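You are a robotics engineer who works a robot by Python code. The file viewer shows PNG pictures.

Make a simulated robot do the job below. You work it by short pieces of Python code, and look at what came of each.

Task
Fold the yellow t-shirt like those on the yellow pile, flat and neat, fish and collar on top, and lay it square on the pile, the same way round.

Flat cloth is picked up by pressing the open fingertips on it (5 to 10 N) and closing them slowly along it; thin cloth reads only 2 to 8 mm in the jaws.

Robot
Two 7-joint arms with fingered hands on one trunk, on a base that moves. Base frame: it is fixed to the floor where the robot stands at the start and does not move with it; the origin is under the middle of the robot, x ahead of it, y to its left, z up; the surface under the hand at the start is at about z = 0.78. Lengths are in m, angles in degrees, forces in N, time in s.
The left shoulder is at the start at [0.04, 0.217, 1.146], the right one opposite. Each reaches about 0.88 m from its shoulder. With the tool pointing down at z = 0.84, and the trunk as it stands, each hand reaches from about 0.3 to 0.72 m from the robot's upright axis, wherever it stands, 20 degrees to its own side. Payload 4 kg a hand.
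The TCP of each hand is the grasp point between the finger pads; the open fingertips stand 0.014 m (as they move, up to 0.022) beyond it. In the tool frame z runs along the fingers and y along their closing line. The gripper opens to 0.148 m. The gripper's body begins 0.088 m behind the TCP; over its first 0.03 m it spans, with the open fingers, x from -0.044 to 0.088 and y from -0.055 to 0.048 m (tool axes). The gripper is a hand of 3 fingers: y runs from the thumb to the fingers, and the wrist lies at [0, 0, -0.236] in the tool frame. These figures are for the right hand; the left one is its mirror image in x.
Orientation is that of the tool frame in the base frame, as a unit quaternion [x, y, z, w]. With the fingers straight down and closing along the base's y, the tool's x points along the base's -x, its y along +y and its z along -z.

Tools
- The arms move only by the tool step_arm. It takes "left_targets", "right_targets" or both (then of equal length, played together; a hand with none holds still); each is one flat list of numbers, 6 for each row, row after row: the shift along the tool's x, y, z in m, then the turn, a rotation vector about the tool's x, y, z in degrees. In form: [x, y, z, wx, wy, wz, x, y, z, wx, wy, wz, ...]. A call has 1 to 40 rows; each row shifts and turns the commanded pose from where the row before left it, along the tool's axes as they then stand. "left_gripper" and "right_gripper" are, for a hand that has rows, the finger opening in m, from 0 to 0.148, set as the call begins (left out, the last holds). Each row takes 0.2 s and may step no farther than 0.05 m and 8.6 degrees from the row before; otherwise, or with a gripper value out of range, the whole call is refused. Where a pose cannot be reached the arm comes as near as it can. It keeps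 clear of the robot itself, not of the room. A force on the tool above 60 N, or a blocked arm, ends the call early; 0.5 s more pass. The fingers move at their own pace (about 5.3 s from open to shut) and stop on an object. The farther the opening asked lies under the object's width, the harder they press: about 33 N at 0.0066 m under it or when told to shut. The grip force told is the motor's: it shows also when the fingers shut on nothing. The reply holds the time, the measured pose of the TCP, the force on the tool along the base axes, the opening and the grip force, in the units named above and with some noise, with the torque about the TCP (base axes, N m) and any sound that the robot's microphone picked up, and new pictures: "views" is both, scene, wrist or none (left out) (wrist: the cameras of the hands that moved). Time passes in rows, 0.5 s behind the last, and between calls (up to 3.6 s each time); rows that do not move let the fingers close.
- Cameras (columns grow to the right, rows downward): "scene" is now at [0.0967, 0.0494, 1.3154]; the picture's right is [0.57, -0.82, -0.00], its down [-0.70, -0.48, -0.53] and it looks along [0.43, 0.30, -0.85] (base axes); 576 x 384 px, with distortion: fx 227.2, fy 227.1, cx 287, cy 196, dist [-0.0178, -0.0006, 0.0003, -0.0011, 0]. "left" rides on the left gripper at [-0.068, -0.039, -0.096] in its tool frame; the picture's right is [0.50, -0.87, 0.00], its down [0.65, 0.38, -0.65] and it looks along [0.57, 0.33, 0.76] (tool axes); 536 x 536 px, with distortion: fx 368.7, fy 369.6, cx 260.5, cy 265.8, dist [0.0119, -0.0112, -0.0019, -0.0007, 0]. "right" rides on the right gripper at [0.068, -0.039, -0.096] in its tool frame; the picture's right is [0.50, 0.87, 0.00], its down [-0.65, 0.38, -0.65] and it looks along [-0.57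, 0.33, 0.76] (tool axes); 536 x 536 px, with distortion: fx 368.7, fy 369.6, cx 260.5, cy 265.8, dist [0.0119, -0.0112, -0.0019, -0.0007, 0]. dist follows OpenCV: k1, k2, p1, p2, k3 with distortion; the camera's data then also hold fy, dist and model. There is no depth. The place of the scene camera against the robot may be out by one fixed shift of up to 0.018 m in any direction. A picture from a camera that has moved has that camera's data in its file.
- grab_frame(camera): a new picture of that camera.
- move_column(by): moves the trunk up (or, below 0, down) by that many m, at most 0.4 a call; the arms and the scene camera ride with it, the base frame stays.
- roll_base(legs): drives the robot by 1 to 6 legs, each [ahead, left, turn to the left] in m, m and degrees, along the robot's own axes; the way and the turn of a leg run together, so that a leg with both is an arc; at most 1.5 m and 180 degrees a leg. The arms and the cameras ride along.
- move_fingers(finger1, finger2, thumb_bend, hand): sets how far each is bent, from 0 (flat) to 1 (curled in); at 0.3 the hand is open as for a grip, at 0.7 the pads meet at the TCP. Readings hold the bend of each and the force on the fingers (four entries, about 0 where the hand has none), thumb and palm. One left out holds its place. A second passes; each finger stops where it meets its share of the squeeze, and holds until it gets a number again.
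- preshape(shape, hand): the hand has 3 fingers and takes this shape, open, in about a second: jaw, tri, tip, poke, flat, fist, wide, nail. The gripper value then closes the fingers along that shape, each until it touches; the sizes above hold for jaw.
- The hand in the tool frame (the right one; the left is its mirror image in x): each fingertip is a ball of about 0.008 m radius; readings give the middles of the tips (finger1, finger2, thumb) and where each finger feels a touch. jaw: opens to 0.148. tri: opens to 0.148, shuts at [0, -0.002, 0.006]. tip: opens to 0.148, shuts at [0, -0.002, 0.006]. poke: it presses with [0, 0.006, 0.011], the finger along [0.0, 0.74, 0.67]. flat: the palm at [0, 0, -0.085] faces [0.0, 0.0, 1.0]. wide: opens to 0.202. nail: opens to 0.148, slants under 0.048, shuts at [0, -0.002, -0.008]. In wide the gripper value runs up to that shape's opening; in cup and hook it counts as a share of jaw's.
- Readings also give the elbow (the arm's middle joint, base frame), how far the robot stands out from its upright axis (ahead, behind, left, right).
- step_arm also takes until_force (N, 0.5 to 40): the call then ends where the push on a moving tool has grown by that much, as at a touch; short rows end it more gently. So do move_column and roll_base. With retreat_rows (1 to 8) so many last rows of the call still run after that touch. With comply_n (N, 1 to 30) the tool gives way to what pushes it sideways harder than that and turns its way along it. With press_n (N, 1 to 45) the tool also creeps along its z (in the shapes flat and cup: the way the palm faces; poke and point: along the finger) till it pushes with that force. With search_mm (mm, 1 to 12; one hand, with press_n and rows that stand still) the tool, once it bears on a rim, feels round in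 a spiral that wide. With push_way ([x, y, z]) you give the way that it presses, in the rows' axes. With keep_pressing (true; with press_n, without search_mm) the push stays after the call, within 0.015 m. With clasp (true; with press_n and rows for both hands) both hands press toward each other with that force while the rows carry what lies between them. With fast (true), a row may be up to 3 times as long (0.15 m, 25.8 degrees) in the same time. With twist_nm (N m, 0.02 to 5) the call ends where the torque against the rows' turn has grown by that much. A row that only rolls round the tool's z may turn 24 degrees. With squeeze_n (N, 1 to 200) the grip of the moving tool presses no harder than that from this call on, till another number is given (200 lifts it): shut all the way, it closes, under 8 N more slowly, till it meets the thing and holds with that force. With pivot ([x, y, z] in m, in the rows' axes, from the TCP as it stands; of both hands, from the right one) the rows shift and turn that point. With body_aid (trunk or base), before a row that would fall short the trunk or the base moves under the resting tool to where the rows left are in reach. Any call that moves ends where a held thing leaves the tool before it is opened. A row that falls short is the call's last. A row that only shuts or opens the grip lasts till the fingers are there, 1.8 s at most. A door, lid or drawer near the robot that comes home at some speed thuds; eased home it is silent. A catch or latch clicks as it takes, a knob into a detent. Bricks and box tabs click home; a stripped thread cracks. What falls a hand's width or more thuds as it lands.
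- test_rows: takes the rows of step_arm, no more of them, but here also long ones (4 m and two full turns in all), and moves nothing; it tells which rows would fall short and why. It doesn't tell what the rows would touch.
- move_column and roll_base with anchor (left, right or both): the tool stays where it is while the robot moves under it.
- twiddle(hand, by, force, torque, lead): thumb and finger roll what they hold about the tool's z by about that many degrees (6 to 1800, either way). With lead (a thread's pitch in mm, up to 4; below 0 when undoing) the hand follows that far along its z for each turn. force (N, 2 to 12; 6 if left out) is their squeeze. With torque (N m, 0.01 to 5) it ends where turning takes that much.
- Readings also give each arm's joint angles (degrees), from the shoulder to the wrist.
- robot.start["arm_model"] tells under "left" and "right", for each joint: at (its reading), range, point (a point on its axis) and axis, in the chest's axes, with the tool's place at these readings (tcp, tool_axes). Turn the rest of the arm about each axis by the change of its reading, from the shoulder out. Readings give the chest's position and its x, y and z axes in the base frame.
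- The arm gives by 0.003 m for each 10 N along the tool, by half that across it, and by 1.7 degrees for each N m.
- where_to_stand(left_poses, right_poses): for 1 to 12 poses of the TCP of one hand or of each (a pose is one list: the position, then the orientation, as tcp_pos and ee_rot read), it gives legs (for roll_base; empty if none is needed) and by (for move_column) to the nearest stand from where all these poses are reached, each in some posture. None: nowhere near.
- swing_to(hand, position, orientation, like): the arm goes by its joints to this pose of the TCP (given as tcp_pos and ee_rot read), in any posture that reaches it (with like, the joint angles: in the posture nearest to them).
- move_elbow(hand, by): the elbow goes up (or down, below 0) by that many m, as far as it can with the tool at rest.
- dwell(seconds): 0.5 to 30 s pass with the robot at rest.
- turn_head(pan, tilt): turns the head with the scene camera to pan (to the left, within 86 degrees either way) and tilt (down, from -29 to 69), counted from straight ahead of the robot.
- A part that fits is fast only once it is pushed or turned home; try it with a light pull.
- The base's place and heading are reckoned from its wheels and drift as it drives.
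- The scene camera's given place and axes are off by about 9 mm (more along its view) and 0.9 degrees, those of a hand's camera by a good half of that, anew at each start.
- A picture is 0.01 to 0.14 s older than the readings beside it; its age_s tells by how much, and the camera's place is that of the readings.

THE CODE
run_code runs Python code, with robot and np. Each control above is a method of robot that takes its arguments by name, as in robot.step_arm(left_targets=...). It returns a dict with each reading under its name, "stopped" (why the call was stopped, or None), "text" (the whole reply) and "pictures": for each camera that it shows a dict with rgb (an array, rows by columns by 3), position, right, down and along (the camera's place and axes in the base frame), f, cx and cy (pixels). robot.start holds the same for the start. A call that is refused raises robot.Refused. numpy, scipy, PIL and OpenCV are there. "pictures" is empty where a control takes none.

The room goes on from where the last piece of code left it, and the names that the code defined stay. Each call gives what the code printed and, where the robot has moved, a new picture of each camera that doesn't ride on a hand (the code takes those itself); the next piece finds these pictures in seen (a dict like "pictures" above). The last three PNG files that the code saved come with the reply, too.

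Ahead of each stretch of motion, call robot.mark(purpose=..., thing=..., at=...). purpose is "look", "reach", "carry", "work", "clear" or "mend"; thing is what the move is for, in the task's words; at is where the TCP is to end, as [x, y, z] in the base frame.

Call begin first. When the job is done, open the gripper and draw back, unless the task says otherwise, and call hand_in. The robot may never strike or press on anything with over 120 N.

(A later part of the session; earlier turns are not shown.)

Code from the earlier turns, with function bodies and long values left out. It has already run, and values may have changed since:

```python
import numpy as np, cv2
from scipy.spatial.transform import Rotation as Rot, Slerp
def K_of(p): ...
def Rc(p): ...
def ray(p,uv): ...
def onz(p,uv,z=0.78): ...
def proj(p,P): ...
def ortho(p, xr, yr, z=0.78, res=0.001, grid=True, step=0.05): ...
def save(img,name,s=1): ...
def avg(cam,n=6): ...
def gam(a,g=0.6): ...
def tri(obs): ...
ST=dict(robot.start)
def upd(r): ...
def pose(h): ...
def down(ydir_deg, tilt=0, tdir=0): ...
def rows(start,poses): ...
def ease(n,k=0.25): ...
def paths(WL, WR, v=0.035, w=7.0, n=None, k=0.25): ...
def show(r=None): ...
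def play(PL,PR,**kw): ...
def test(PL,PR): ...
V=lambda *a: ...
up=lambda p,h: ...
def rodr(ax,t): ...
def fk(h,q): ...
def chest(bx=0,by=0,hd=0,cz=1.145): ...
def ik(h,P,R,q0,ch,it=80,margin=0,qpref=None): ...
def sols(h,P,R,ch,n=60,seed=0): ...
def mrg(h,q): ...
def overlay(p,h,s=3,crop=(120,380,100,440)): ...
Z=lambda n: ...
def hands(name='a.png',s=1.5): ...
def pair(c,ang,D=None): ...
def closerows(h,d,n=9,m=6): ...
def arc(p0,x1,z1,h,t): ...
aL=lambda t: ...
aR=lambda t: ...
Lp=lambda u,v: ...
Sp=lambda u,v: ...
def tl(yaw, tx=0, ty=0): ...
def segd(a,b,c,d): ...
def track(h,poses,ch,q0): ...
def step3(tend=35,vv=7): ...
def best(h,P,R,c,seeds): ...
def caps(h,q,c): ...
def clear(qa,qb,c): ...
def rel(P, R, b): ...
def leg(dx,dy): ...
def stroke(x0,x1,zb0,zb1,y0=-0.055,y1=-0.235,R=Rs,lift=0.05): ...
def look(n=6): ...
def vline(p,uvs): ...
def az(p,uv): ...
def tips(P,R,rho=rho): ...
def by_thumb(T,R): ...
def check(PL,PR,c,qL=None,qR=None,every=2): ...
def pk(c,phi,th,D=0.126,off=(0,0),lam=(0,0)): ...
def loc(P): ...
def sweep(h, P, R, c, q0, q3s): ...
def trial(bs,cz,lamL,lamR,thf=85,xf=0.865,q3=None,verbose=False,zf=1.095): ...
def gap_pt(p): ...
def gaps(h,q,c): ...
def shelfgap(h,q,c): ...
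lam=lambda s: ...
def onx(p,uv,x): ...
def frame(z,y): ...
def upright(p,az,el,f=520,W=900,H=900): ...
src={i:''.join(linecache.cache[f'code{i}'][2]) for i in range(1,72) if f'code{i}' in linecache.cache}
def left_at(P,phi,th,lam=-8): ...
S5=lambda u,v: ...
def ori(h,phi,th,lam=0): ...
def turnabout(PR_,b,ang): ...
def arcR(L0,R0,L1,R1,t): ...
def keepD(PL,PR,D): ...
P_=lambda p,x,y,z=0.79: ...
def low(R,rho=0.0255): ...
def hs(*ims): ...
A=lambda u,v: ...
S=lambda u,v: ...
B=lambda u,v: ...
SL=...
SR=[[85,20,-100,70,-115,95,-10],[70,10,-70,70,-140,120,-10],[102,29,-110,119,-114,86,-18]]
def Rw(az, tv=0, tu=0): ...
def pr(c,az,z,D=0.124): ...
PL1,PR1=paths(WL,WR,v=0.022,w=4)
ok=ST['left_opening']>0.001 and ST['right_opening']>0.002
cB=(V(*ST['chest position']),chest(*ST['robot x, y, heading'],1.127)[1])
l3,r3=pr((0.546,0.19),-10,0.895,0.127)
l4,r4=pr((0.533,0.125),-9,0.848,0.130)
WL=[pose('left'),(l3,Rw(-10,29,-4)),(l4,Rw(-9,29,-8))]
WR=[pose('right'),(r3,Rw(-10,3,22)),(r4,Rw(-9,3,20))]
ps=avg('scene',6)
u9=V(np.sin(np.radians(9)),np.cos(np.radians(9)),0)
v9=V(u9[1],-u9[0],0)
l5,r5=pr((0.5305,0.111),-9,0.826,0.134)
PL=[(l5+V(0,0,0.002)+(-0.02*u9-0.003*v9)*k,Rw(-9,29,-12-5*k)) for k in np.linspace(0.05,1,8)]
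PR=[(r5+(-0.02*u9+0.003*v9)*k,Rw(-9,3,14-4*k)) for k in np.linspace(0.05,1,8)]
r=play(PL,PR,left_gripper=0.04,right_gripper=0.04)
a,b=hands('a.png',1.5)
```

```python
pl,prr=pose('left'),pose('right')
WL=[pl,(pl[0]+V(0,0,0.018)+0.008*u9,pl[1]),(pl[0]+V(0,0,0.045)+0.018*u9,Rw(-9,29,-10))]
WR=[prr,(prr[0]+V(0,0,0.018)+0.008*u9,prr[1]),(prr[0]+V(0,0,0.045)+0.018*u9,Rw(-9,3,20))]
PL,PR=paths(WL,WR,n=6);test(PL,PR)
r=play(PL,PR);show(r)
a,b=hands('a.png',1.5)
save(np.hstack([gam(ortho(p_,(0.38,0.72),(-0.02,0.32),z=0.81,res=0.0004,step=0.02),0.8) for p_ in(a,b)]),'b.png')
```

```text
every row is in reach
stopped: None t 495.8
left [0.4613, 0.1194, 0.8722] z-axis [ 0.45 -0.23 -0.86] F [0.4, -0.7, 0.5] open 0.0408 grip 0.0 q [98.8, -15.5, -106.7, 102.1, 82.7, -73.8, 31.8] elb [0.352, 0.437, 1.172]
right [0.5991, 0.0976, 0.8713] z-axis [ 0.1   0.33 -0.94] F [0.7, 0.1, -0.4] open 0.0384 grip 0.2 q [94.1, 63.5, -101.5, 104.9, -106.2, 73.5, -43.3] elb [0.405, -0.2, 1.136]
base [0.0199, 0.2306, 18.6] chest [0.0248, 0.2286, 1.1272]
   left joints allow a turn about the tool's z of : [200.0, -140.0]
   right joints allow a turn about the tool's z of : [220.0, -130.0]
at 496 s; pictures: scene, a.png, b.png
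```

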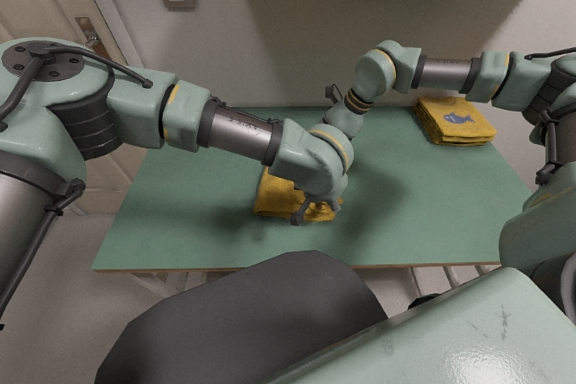

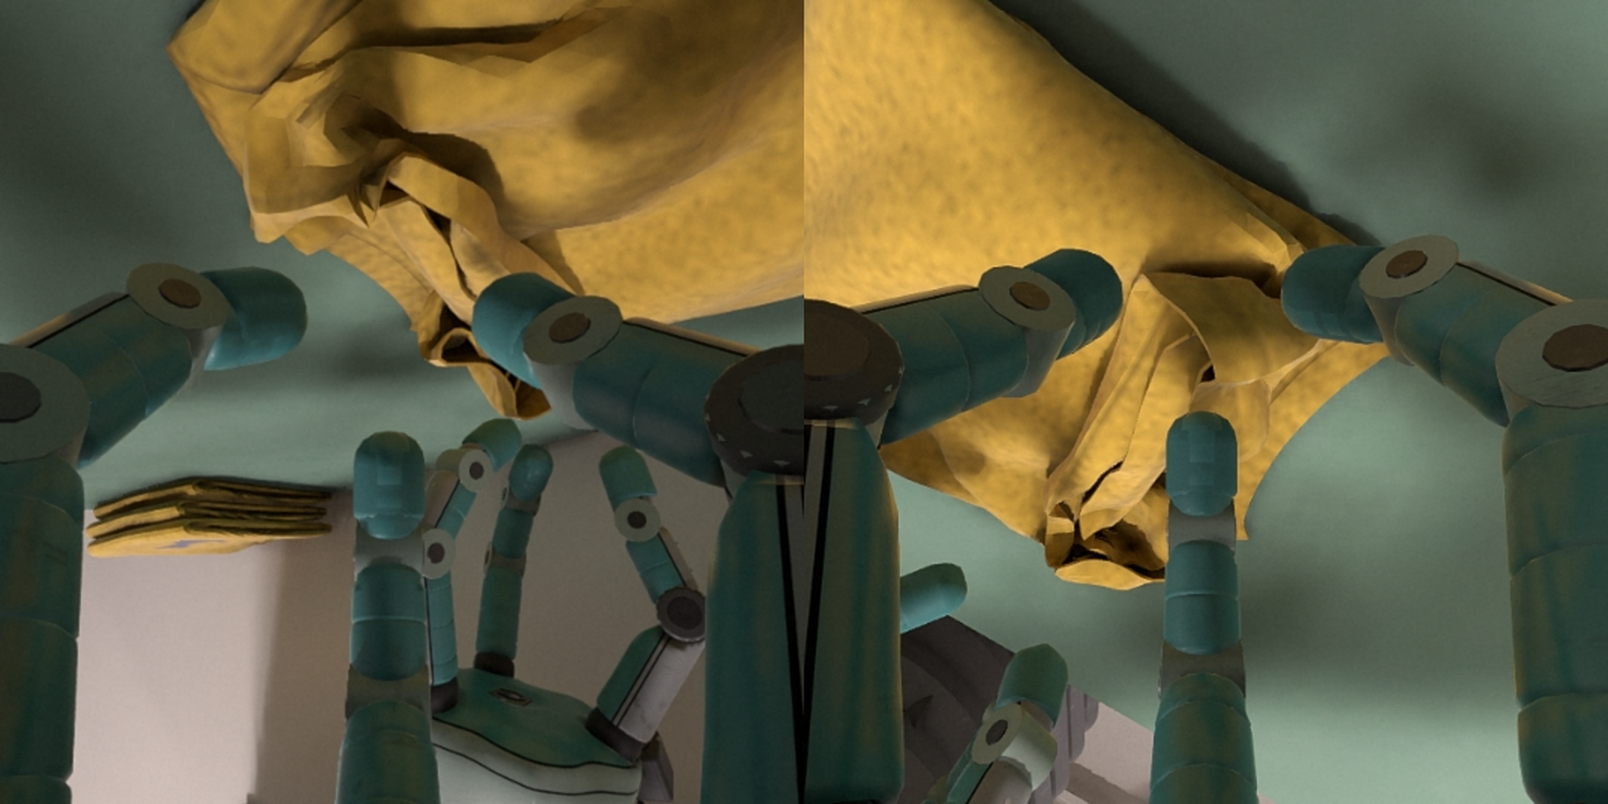

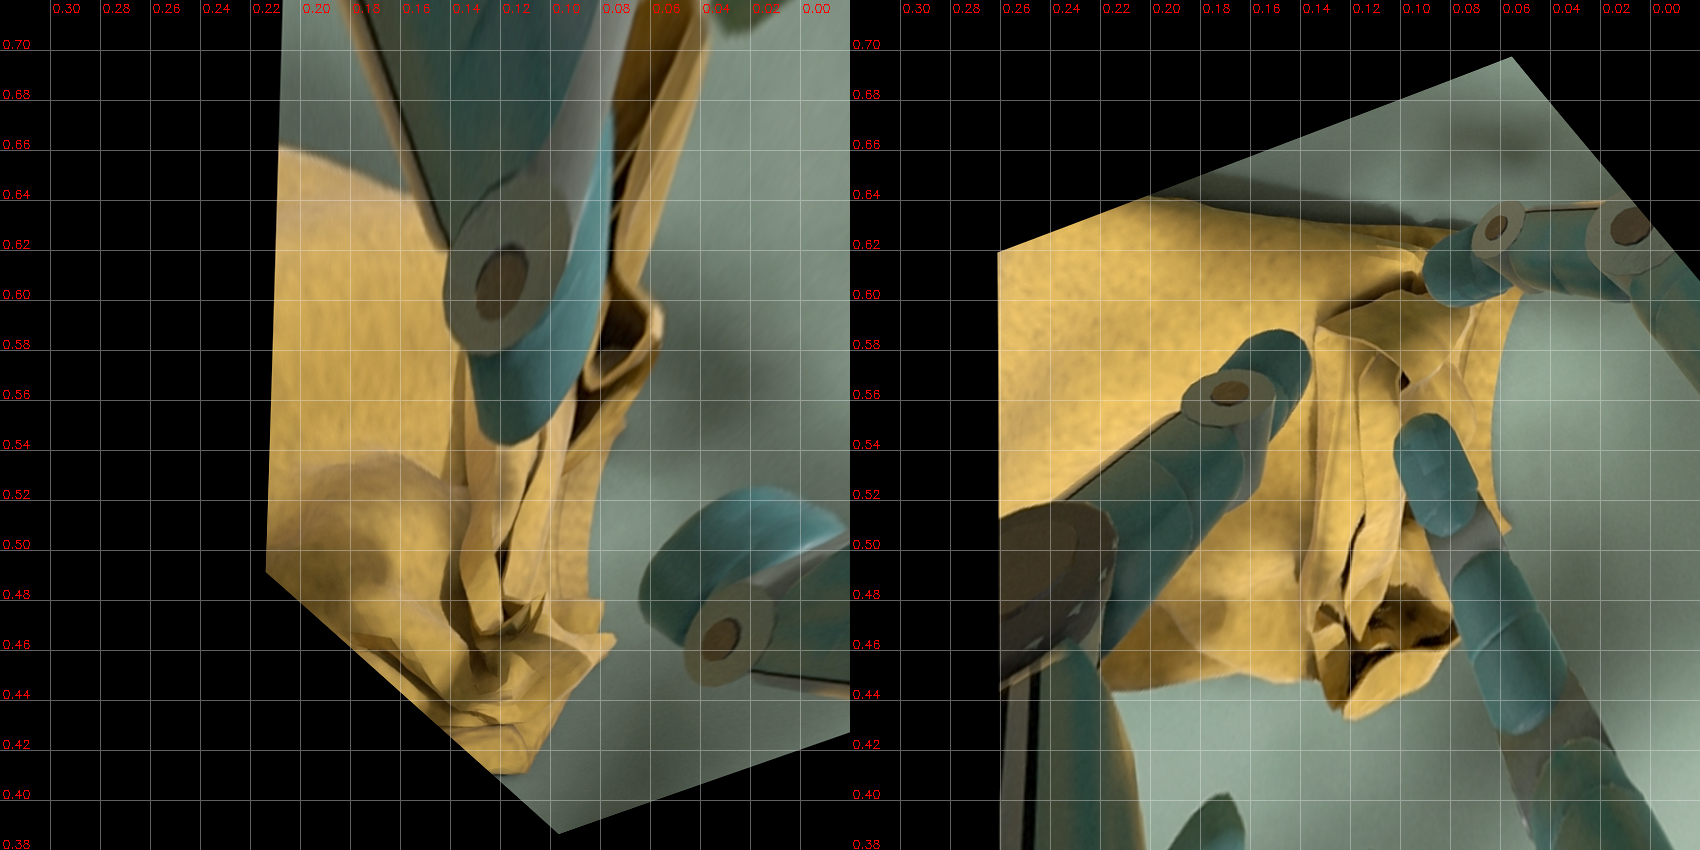

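```python
robot.mark(purpose='work',thing='yellow t-shirt: roll the hem flat',at=[0.52,0.06,0.83])
Rs9=Rw(-9,0,28)
rh=0.11/2+0.008
offF=Rs9.apply([0,rh/2,0.006])+V(0,0,-0.008);print(offF,tips(V(0,0,0),Rs9,rh))
Pf=lambda x,y,z:(V(x,y,z)-offF,Rs9)
WR=[pose('right'),(V(0.575,0.15,0.885),Rw(-9,2,24)),Pf(0.54,0.158,0.842)]
WL=[pose('left'),(V(0.465,0.26,0.895),Rw(-9,24,-22)),(V(0.48,0.36,0.885),Rw(-9,18,-30))]
PL,PR=paths(WL,WR,n=13);check(PL,PR,cB,every=3);test(PL,PR)
r=play(PL,PR,right_gripper=0.11);show(r);print(ST['right_fingertips'])
ps=avg('scene',6);a,b=hands('a.png',1.5)
save(gam(ortho(ps,(0.38,0.72),(0.0,0.40),z=0.80,res=0.0004,step=0.02),0.8),'o.png')
save(np.hstack([gam(ortho(p_,(0.38,0.72),(0.0,0.34),z=0.805,res=0.0004,step=0.02),0.8) for p_ in(a,b)]),'b.png')
```

```text
[-0.00391024 -0.02468828 -0.02808604] [[ 0.04997606 -0.03322303 -0.02008604]
 [-0.05779654 -0.01615353 -0.02008604]
 [ 0.00914243  0.057723    0.02427902]]
0 [0.53  0.114 0.874] e 0.000 0.000 shelf 0.262 0.091 arm 0.054 [  98  -14 -107  102   83  -73   30] [  93   63 -101  104 -106   73  -43]
3 [0.526 0.153 0.885] e 0.000 0.000 shelf 0.267 0.091 arm 0.061 [  98   -2 -105  109   83  -68   23] [  94   62 -100  106 -105   72  -40]
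6 [0.521 0.199 0.89 ] e 0.000 0.000 shelf 0.255 0.100 arm 0.080 [  96   12 -103  113   87  -60    8] [  93   61  -99  109 -106   70  -35]
9 [0.515 0.245 0.885] e 0.000 0.000 shelf 0.237 0.119 arm 0.107 [  93   24 -102  109  101  -55  -16] [  90   60  -98  112 -106   67  -30]
12 [0.512 0.271 0.878] e 0.000 0.000 shelf 0.226 0.136 arm 0.127 [  90   29 -100  104  113  -57  -32] [  88   60  -98  115 -108   64  -26]
every row is in reach
stopped: None t 499.0
left [0.4791, 0.3603, 0.8863] z-axis [ 0.19 -0.52 -0.83] F [0.7, -1.0, 1.2] open 0.0408 grip 0.1 q [90.6, 29.2, -99.1, 105.3, 111.7, -56.7, -29.8] elb [0.257, 0.698, 1.128]
right [0.5437, 0.183, 0.8701] z-axis [ 0.07  0.47 -0.88] F [1.3, 0.4, 0.0] open 0.1093 grip 0.1 q [88.7, 60.3, -97.8, 115.6, -107.8, 63.3, -25.6] elb [0.418, -0.184, 1.121]
base [0.0199, 0.2306, 18.6] chest [0.0245, 0.2304, 1.1286]
   left joints allow a turn about the tool's z of : [150.0, -250.0]
   right joints allow a turn about the tool's z of : [200.0, -150.0]
[[0.0544, 0.0317, 0.0058], [-0.0553, 0.0327, 0.0062], [0.0006, -0.0624, 0.0069]]
at 499 s; pictures: scene, a.png, o.png, b.png
```

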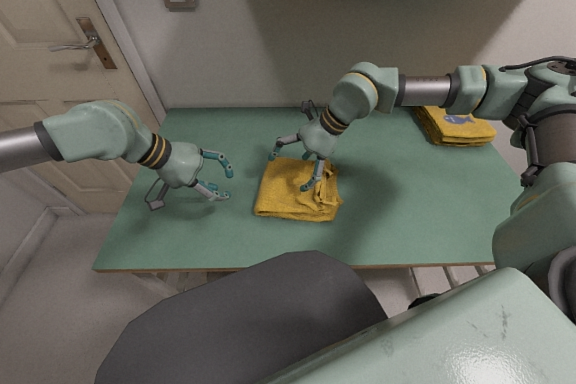

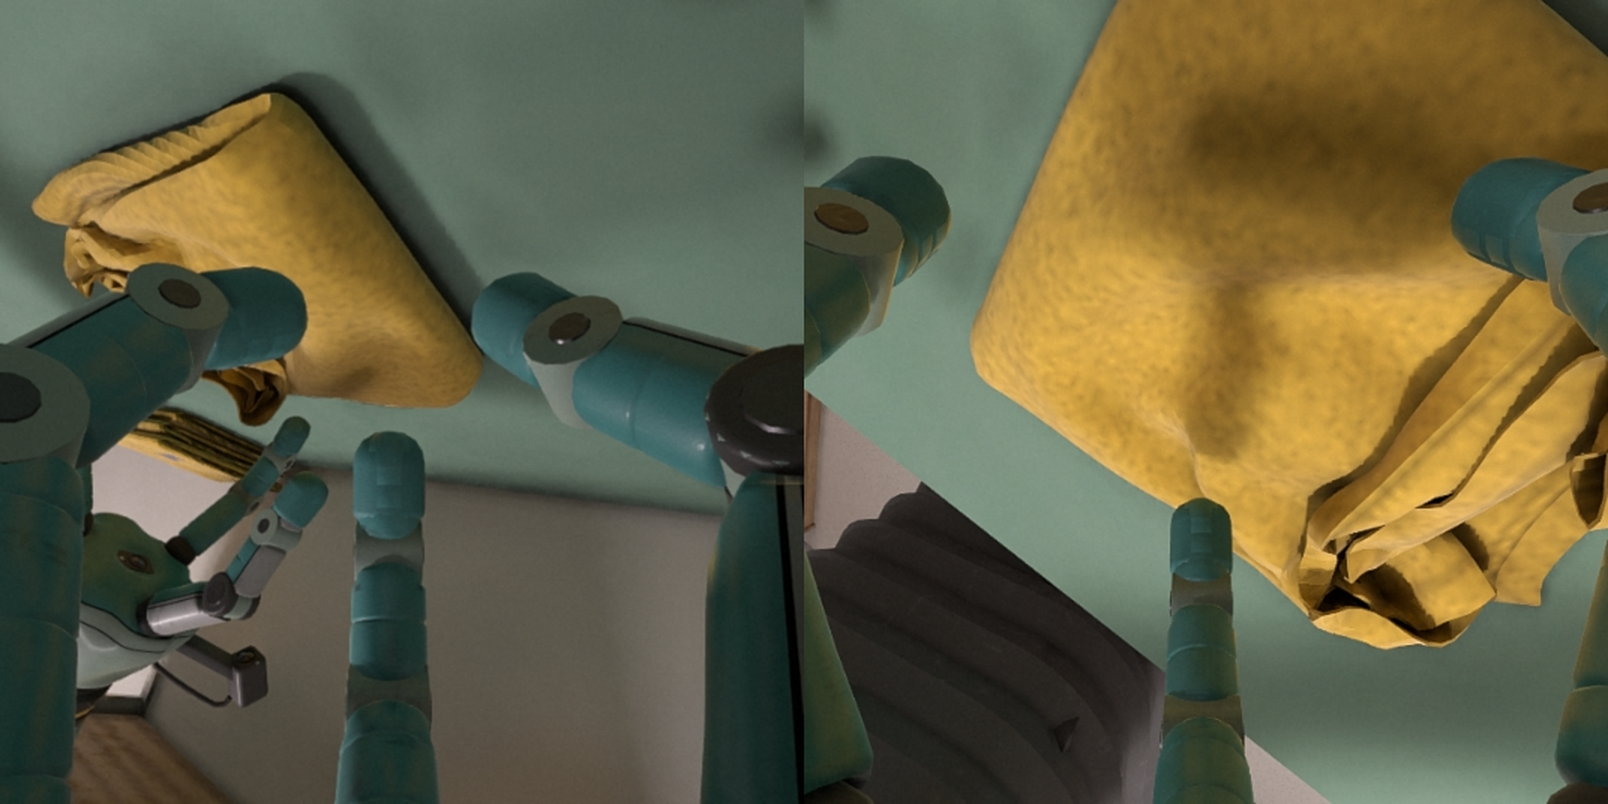

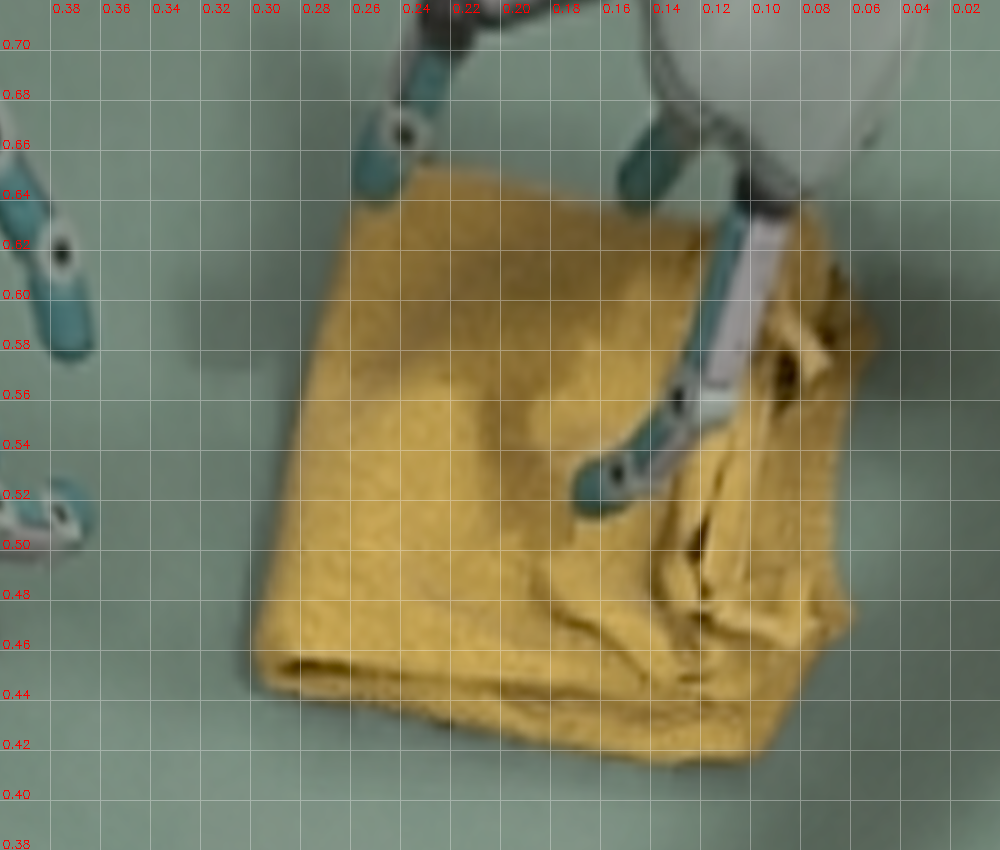

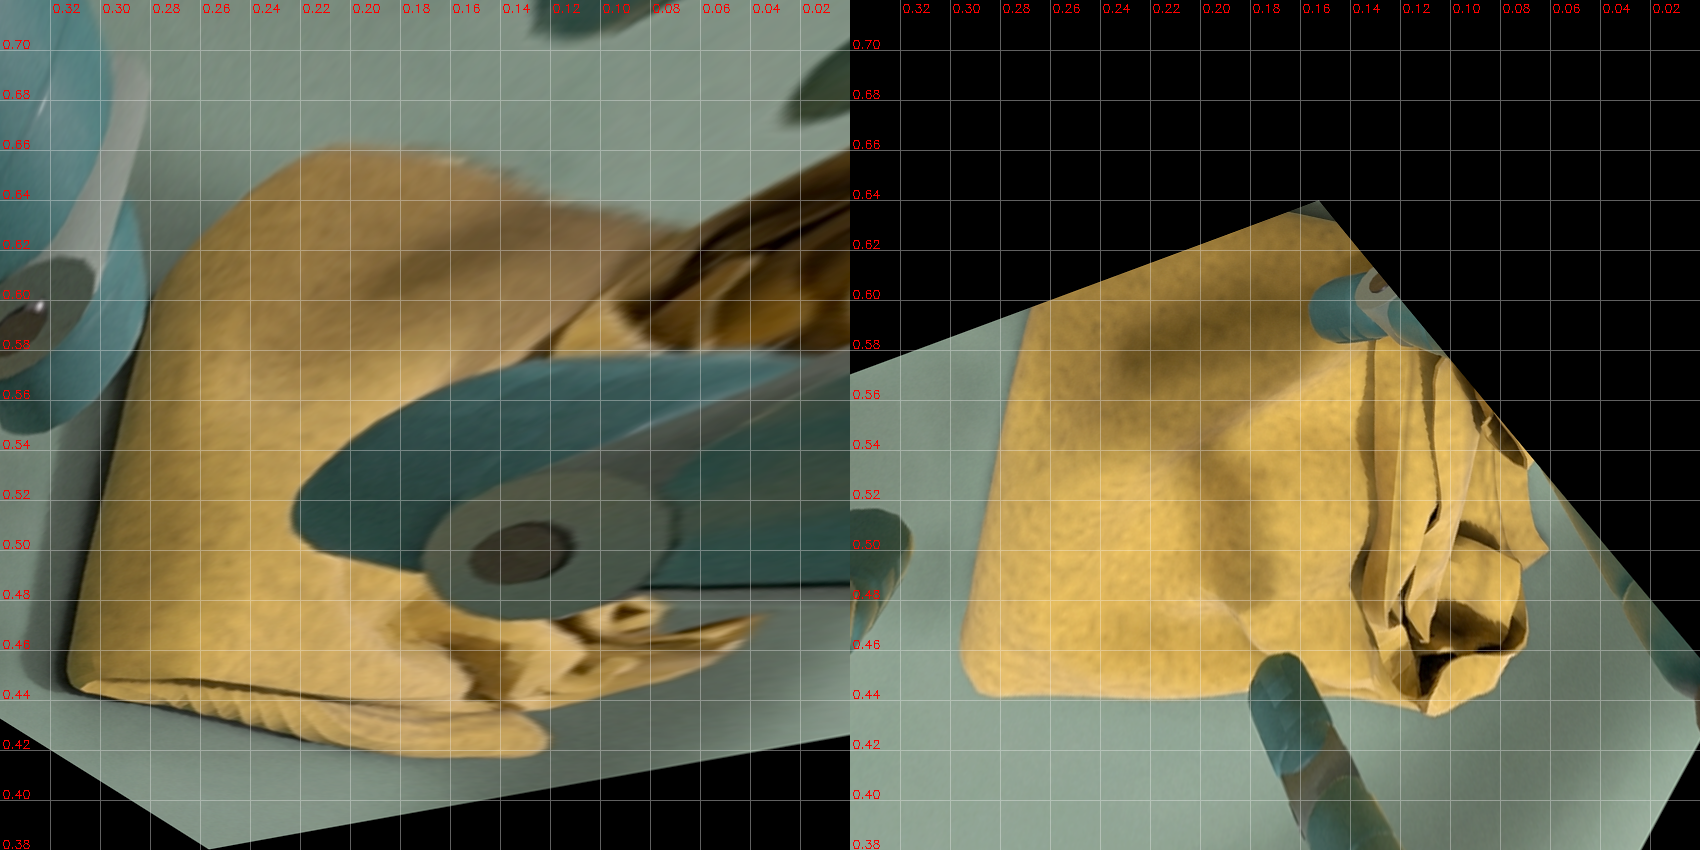

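```python
WR=[pose('right'),Pf(0.536,0.152,0.8135),Pf(0.529,0.112,0.811),Pf(0.523,0.075,0.807),Pf(0.518,0.042,0.804),Pf(0.516,0.03,0.85)]
_,PR=paths(None,WR,v=0.014,k=0.15);print(len(PR));test(None,PR)
r=play(None,PR,right_gripper=0.128);show(r)
ps=avg('scene',6);a,b=hands('a.png',1.5)
save(gam(ortho(ps,(0.38,0.72),(-0.04,0.36),z=0.80,res=0.0004,step=0.02),0.8),'o.png')
save(np.hstack([gam(ortho(p_,(0.38,0.72),(0.0,0.34),z=0.805,res=0.0004,step=0.02),0.8) for p_ in(a,b)]),'b.png')
```

```text
16
every row is in reach
stopped: None t 502.7
left [0.4794, 0.3602, 0.886] z-axis [ 0.19 -0.52 -0.83] F [1.2, -1.0, 1.1] open 0.0408 grip 0.1 q [90.5, 29.2, -99.0, 105.1, 111.8, -56.8, -30.0] elb [0.257, 0.698, 1.128]
right [0.5194, 0.0545, 0.8779] z-axis [ 0.07  0.46 -0.89] F [1.2, -0.4, -0.8] open 0.1275 grip 0.1 q [87.6, 80.3, -95.3, 119.1, -100.4, 68.4, -46.7] elb [0.325, -0.271, 1.123]
base [0.0199, 0.2306, 18.6] chest [0.0241, 0.2298, 1.1286]
   right joints allow a turn about the tool's z of : [220.0, -120.0]
at 503 s; pictures: scene, a.png, o.png, b.png
```

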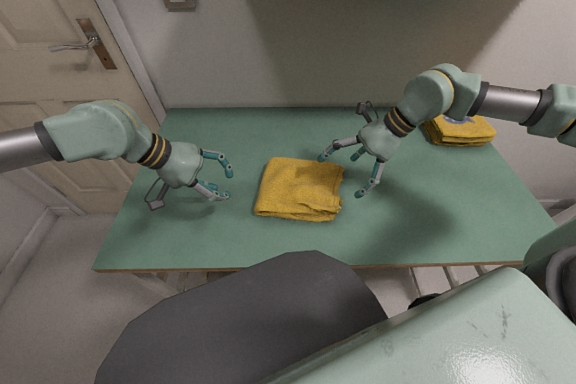

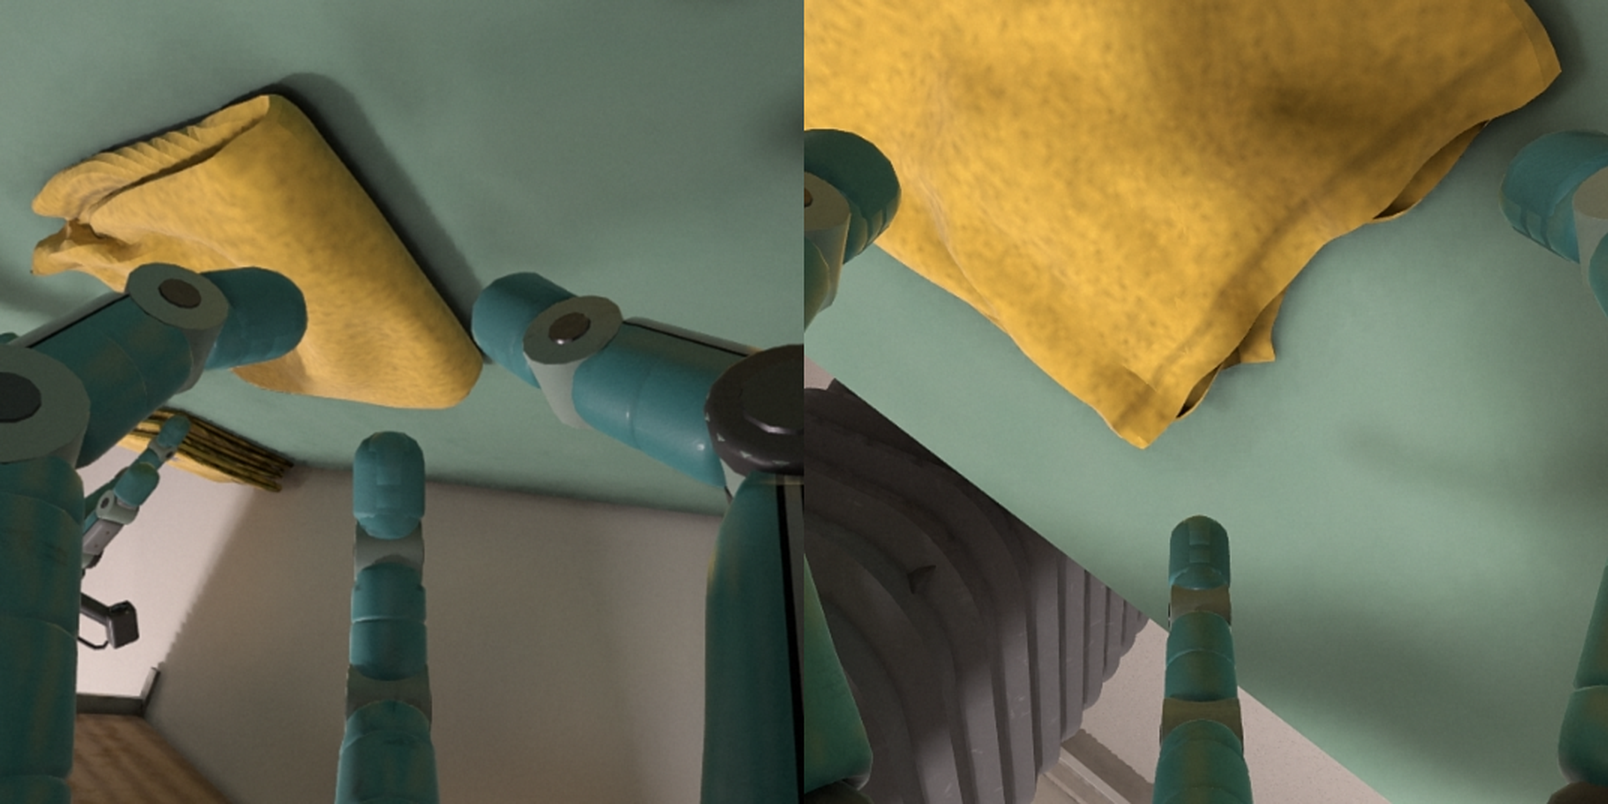

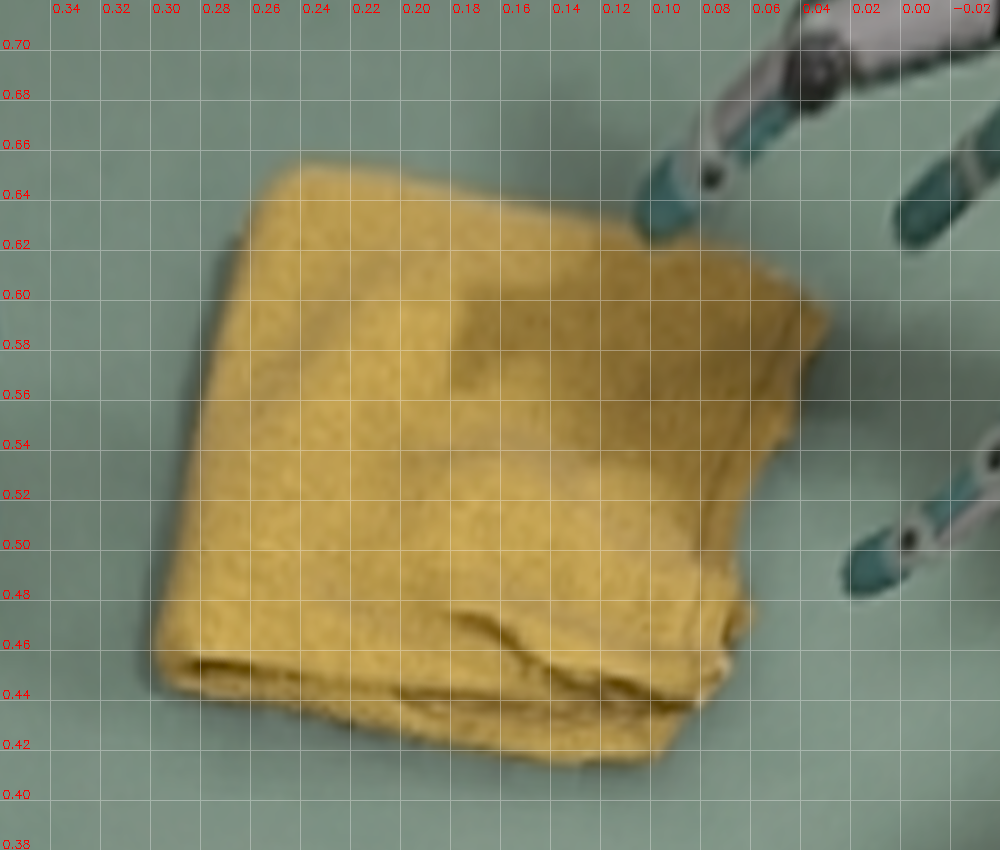

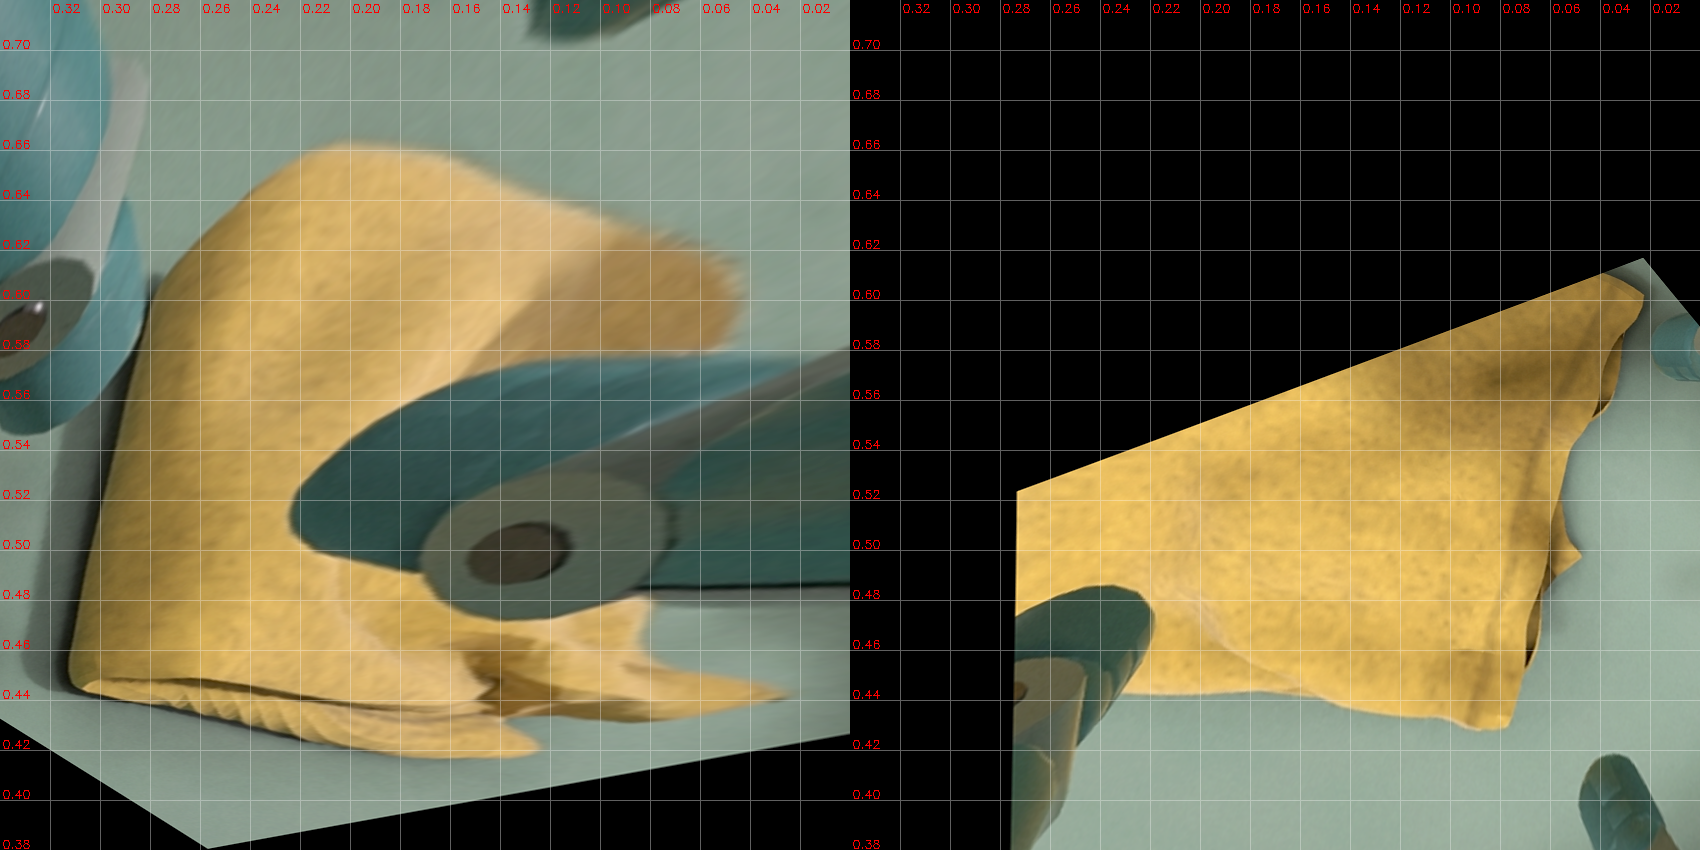

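```python
print({k:v for k,v in ST.items() if 'bend' in k or 'finger' in k or 'shape' in k})
def ori2(h,phi,th,cv): return Rot.from_euler('z',phi-90,degrees=True)*Rot.from_euler('x',th,degrees=True)*tl(270,cv if h=='left' else -cv,0)
def pk2(c,phi,th,D=0.15,cv=(10,15)):
    l=Rot.from_euler('z',phi-90,degrees=True).apply([-1,0,0])*D/2
    return (V(*c)+l,ori2('left',phi,th,cv[0])),(V(*c)-l,ori2('right',phi,th,cv[1]))
for th in(-6,-12):
  for cv in((10,15),(10,10),(12,5),(14,0)):
    l,rr=pk2((0.543,0.251,0.80),80,th,cv=cv)
    a_=best('left',*l,cB,SL);e=best('right',*rr,cB,SR)
    print(th,cv,a_[0].round(0),round(a_[1],3),e[0].round(0),round(e[1],3),'gap',round(clear(a_[0],e[0],cB),3),'shelf %.3f %.3f'%(shelfgap('left',a_[0],cB),shelfgap('right',e[0],cB)))
for i in range(66,68): print('####',i);print(src[i][:3000])
print(robot.start['arm_model']['right'])
```

```text
{'left_finger_force': 0.1, 'left_shape': 'jaw', 'left_bend': [0.59, 0.59, 0.59], 'left_finger forces': [0.0, 0.0, 0.1, 0.1, 0.0, 0.0], 'left_fingertips': [[-0.0247, 0.0135, 0.0059], [0.0234, 0.0141, 0.0052], [-0.0002, -0.0287, 0.0059]], 'right_finger_force': 0.1, 'right_shape': 'jaw', 'right_bend': [0.36, 0.36, 0.36], 'right_finger forces': [0.0, 0.0, 0.0, 0.1, 0.1, 0.1], 'right_fingertips': [[0.0619, 0.0357, 0.006], [-0.0628, 0.0346, 0.0064], [0.0004, -0.072, 0.006]]}
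-6 (10, 15) [ 82.   3. -98.  96.  99. -86.   3.] 0.0 [  86.   19. -107.   53. -104.  104.  -62.] 0.0 gap 0.062 shelf 0.247 0.120
-6 (10, 10) [ 82.   3. -98.  96.  99. -86.   3.] 0.0 [  87.   22. -106.   61. -107.  100.  -54.] 0.0 gap 0.057 shelf 0.247 0.119
-6 (12, 5) [ 82.   4. -99.  98.  96. -86.   4.] 0.0 [  88.   23. -107.   68. -111.   97.  -47.] 0.0 gap 0.055 shelf 0.254 0.119
-6 (14, 0) [ 81.   4. -99. 100.  93. -85.   6.] 0.0 [  89.   24. -107.   74. -115.   94.  -40.] 0.0 gap 0.052 shelf 0.262 0.120
-12 (10, 15) [ 79.   7. -95.  97.  99. -82.  -2.] 0.0 [  87.   14. -111.   46. -105.  110.  -66.] 0.0 gap 0.062 shelf 0.247 0.121
-12 (10, 10) [ 79.   7. -95.  97.  99. -82.  -2.] 0.0 [  88.   17. -111.   55. -108.  105.  -57.] 0.0 gap 0.057 shelf 0.247 0.118
-12 (12, 5) [ 79.   7. -96.  99.  96. -82.  -0.] 0.0 [  89.   18. -110.   63. -111.  102.  -50.] 0.0 gap 0.055 shelf 0.254 0.117
-12 (14, 0) [ 79.   8. -96. 101.  93. -81.   2.] 0.0 [  90.   20. -111.   69. -115.   99.  -43.] 0.0 gap 0.052 shelf 0.262 0.118
#### 66

pL,RL=pose('left');pR,RR=pose('right')
r0=upd(robot.dwell(seconds=0.5));f0=[np.array(r0[h+'_contact_force']) for h in('left','right')];print(f0)
f=[0.5,1,1,1,1]
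r=play([(pL+V(-0.004,0,0)*k,RL) for k in f],[(pR+V(0.002,0,0)*k,RR) for k in f]);show(r)
a=avg('left',6);b=avg('right',6)
save(gam(a['rgb'][270:450,280:480],0.8),'a.png',5.5)
save(gam(b['rgb'][100:420,120:380],0.8),'b.png',3.5)

#### 67
import inspect, time
print(time.strftime('%H:%M:%S', time.gmtime()))
for f in (upd,pose,down,tl,paths,play,test,rel,show,leg,pair,fk,ik,best,clear,chest,hands,look,ortho,tips,stroke):
    try:
        print(inspect.getsource(f))
    except Exception as e:
        print(f.__name__, inspect.signature(f), 'nosrc')
print({k:v for k,v in ST.items() if k not in ('pictures','text')})
pl,pr=hands()

{'at': [110.95, 15.47, -85.26, 93.86, -110.88, 121.83, 129.57], 'range': [[-66.0, 170.0], [-23.0, 147.0], [-147.0, 147.0], [2.0, 144.0], [-164.0, 164.0], [-164.0, 164.0], [-172.0, 172.0]], 'point': [[0.0344, -0.1472, 0.0009], [0.0344, -0.2173, 0.0009], [0.1328, -0.2466, 0.0391], [0.369, -0.286, 0.1335], [0.4104, -0.2053, 0.1577], [0.44, -0.0209, 0.186], [0.4403, -0.0207, 0.131]], 'axis': [[0.0, -1.0, -0.0007], [0.3622, 0.0006, -0.9321], [0.8983, -0.267, 0.3489], [-0.3815, -0.0803, 0.9209], [0.1569, 0.9761, 0.1501], [-0.5408, 0.6762, -0.5002], [0.0052, 0.0041, -1.0]], 'slides': [False, False, False, False, False, False, False], 'tcp': [0.4412, -0.0199, -0.0497], 'tool_axes': [[-0.9999, 0.0122, -0.0052], [0.0122, 0.9999, 0.0041], [0.0052, 0.0041, -1.0]]}
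at 503 s; pictures: none, as the robot has not moved
```

```python
robot.mark(purpose='reach',thing='folded yellow t-shirt, at its fold',at=[0.617,0.2365,0.80])
l,rr=pk2((0.543,0.251,0.848),80,-8)
WL=[pose('left'),(V(0.474,0.31,0.872),ori2('left',80,-20,14)),l]
WR=[pose('right'),(V(0.585,0.16,0.875),ori2('right',80,8,8)),rr]
PL,PR=paths(WL,WR,n=12);check(PL,PR,cB,every=3);test(PL,PR)
r=play(PL,PR,left_gripper=0.05,right_gripper=0.064)
for h in('left','right'):
    r=upd(robot.move_fingers(finger1=0.685,finger2=0.685,thumb_bend=0.515,hand=h))
show(r);print(ST['left_fingertips'],ST['right_fingertips'],ST['left_bend'],ST['right_bend'],ST['left_finger forces'])
a,b=hands('a.png',1.5)
save(np.hstack([gam(ortho(p_,(0.40,0.70),(0.12,0.38),z=0.795,res=0.0003,step=0.02),0.8) for p_ in(a,b)]),'b.png')
```

```text
0 [0.502 0.209 0.882] e 0.000 0.000 shelf 0.226 0.135 arm 0.238 [ 90  28 -99 104 112 -57 -30] [  88   78  -96  117 -101   70  -46]
3 [0.516 0.222 0.879] e 0.000 0.000 shelf 0.223 0.095 arm 0.172 [  93   23 -102  105  109  -58  -21] [  91   63  -97  108 -104   81  -43]
6 [0.53  0.236 0.873] e 0.000 0.000 shelf 0.222 0.063 arm 0.103 [  95   16 -105  104  106  -60  -12] [  94   46 -101   91 -104   93  -46]
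9 [0.54  0.247 0.856] e 0.000 0.000 shelf 0.219 0.070 arm 0.063 [  98    6 -109  100  107  -66   -5] [  94   27 -108   66 -102  104  -57]
11 [0.543 0.251 0.848] e 0.000 0.000 shelf 0.219 0.081 arm 0.062 [  99    2 -111   98  108  -67   -3] [  93   19 -111   54 -102  109  -63]
every row is in reach
stopped: None t 508.3
left [0.4689, 0.2646, 0.8478] z-axis [ 0.14 -0.16 -0.98] F [0.7, 0.1, 0.8] open 0.0345 grip 0.1 q [99.1, 2.0, -110.1, 99.5, 107.7, -68.3, -1.1] elb [0.338, 0.548, 1.177]
right [0.6183, 0.2374, 0.8483] z-axis [-0.28 -0.08 -0.96] F [0.7, 0.0, -0.4] open 0.0355 grip 0.0 q [94.2, 19.4, -112.8, 56.4, -98.7, 107.1, -61.7] elb [0.491, 0.059, 1.144]
base [0.0199, 0.2306, 18.6] chest [0.0254, 0.2307, 1.1283]
   left_mean force : [0.75, 0.21, 0.57]
   right_mean force : [0.41, -0.09, -0.28]
[[-0.0108, 0.0063, 0.0063], [0.0099, 0.0056, 0.0059], [0.001, -0.0431, 0.0061]] [[0.0111, 0.0072, 0.0064], [-0.0111, 0.0062, 0.0053], [0.0005, -0.0429, 0.0057]] [0.68, 0.68, 0.51] [0.67, 0.68, 0.51] [0.0, 0.1, 0.1, 0.0, 0.0, 0.0]
at 508 s; pictures: scene, a.png, b.png
```

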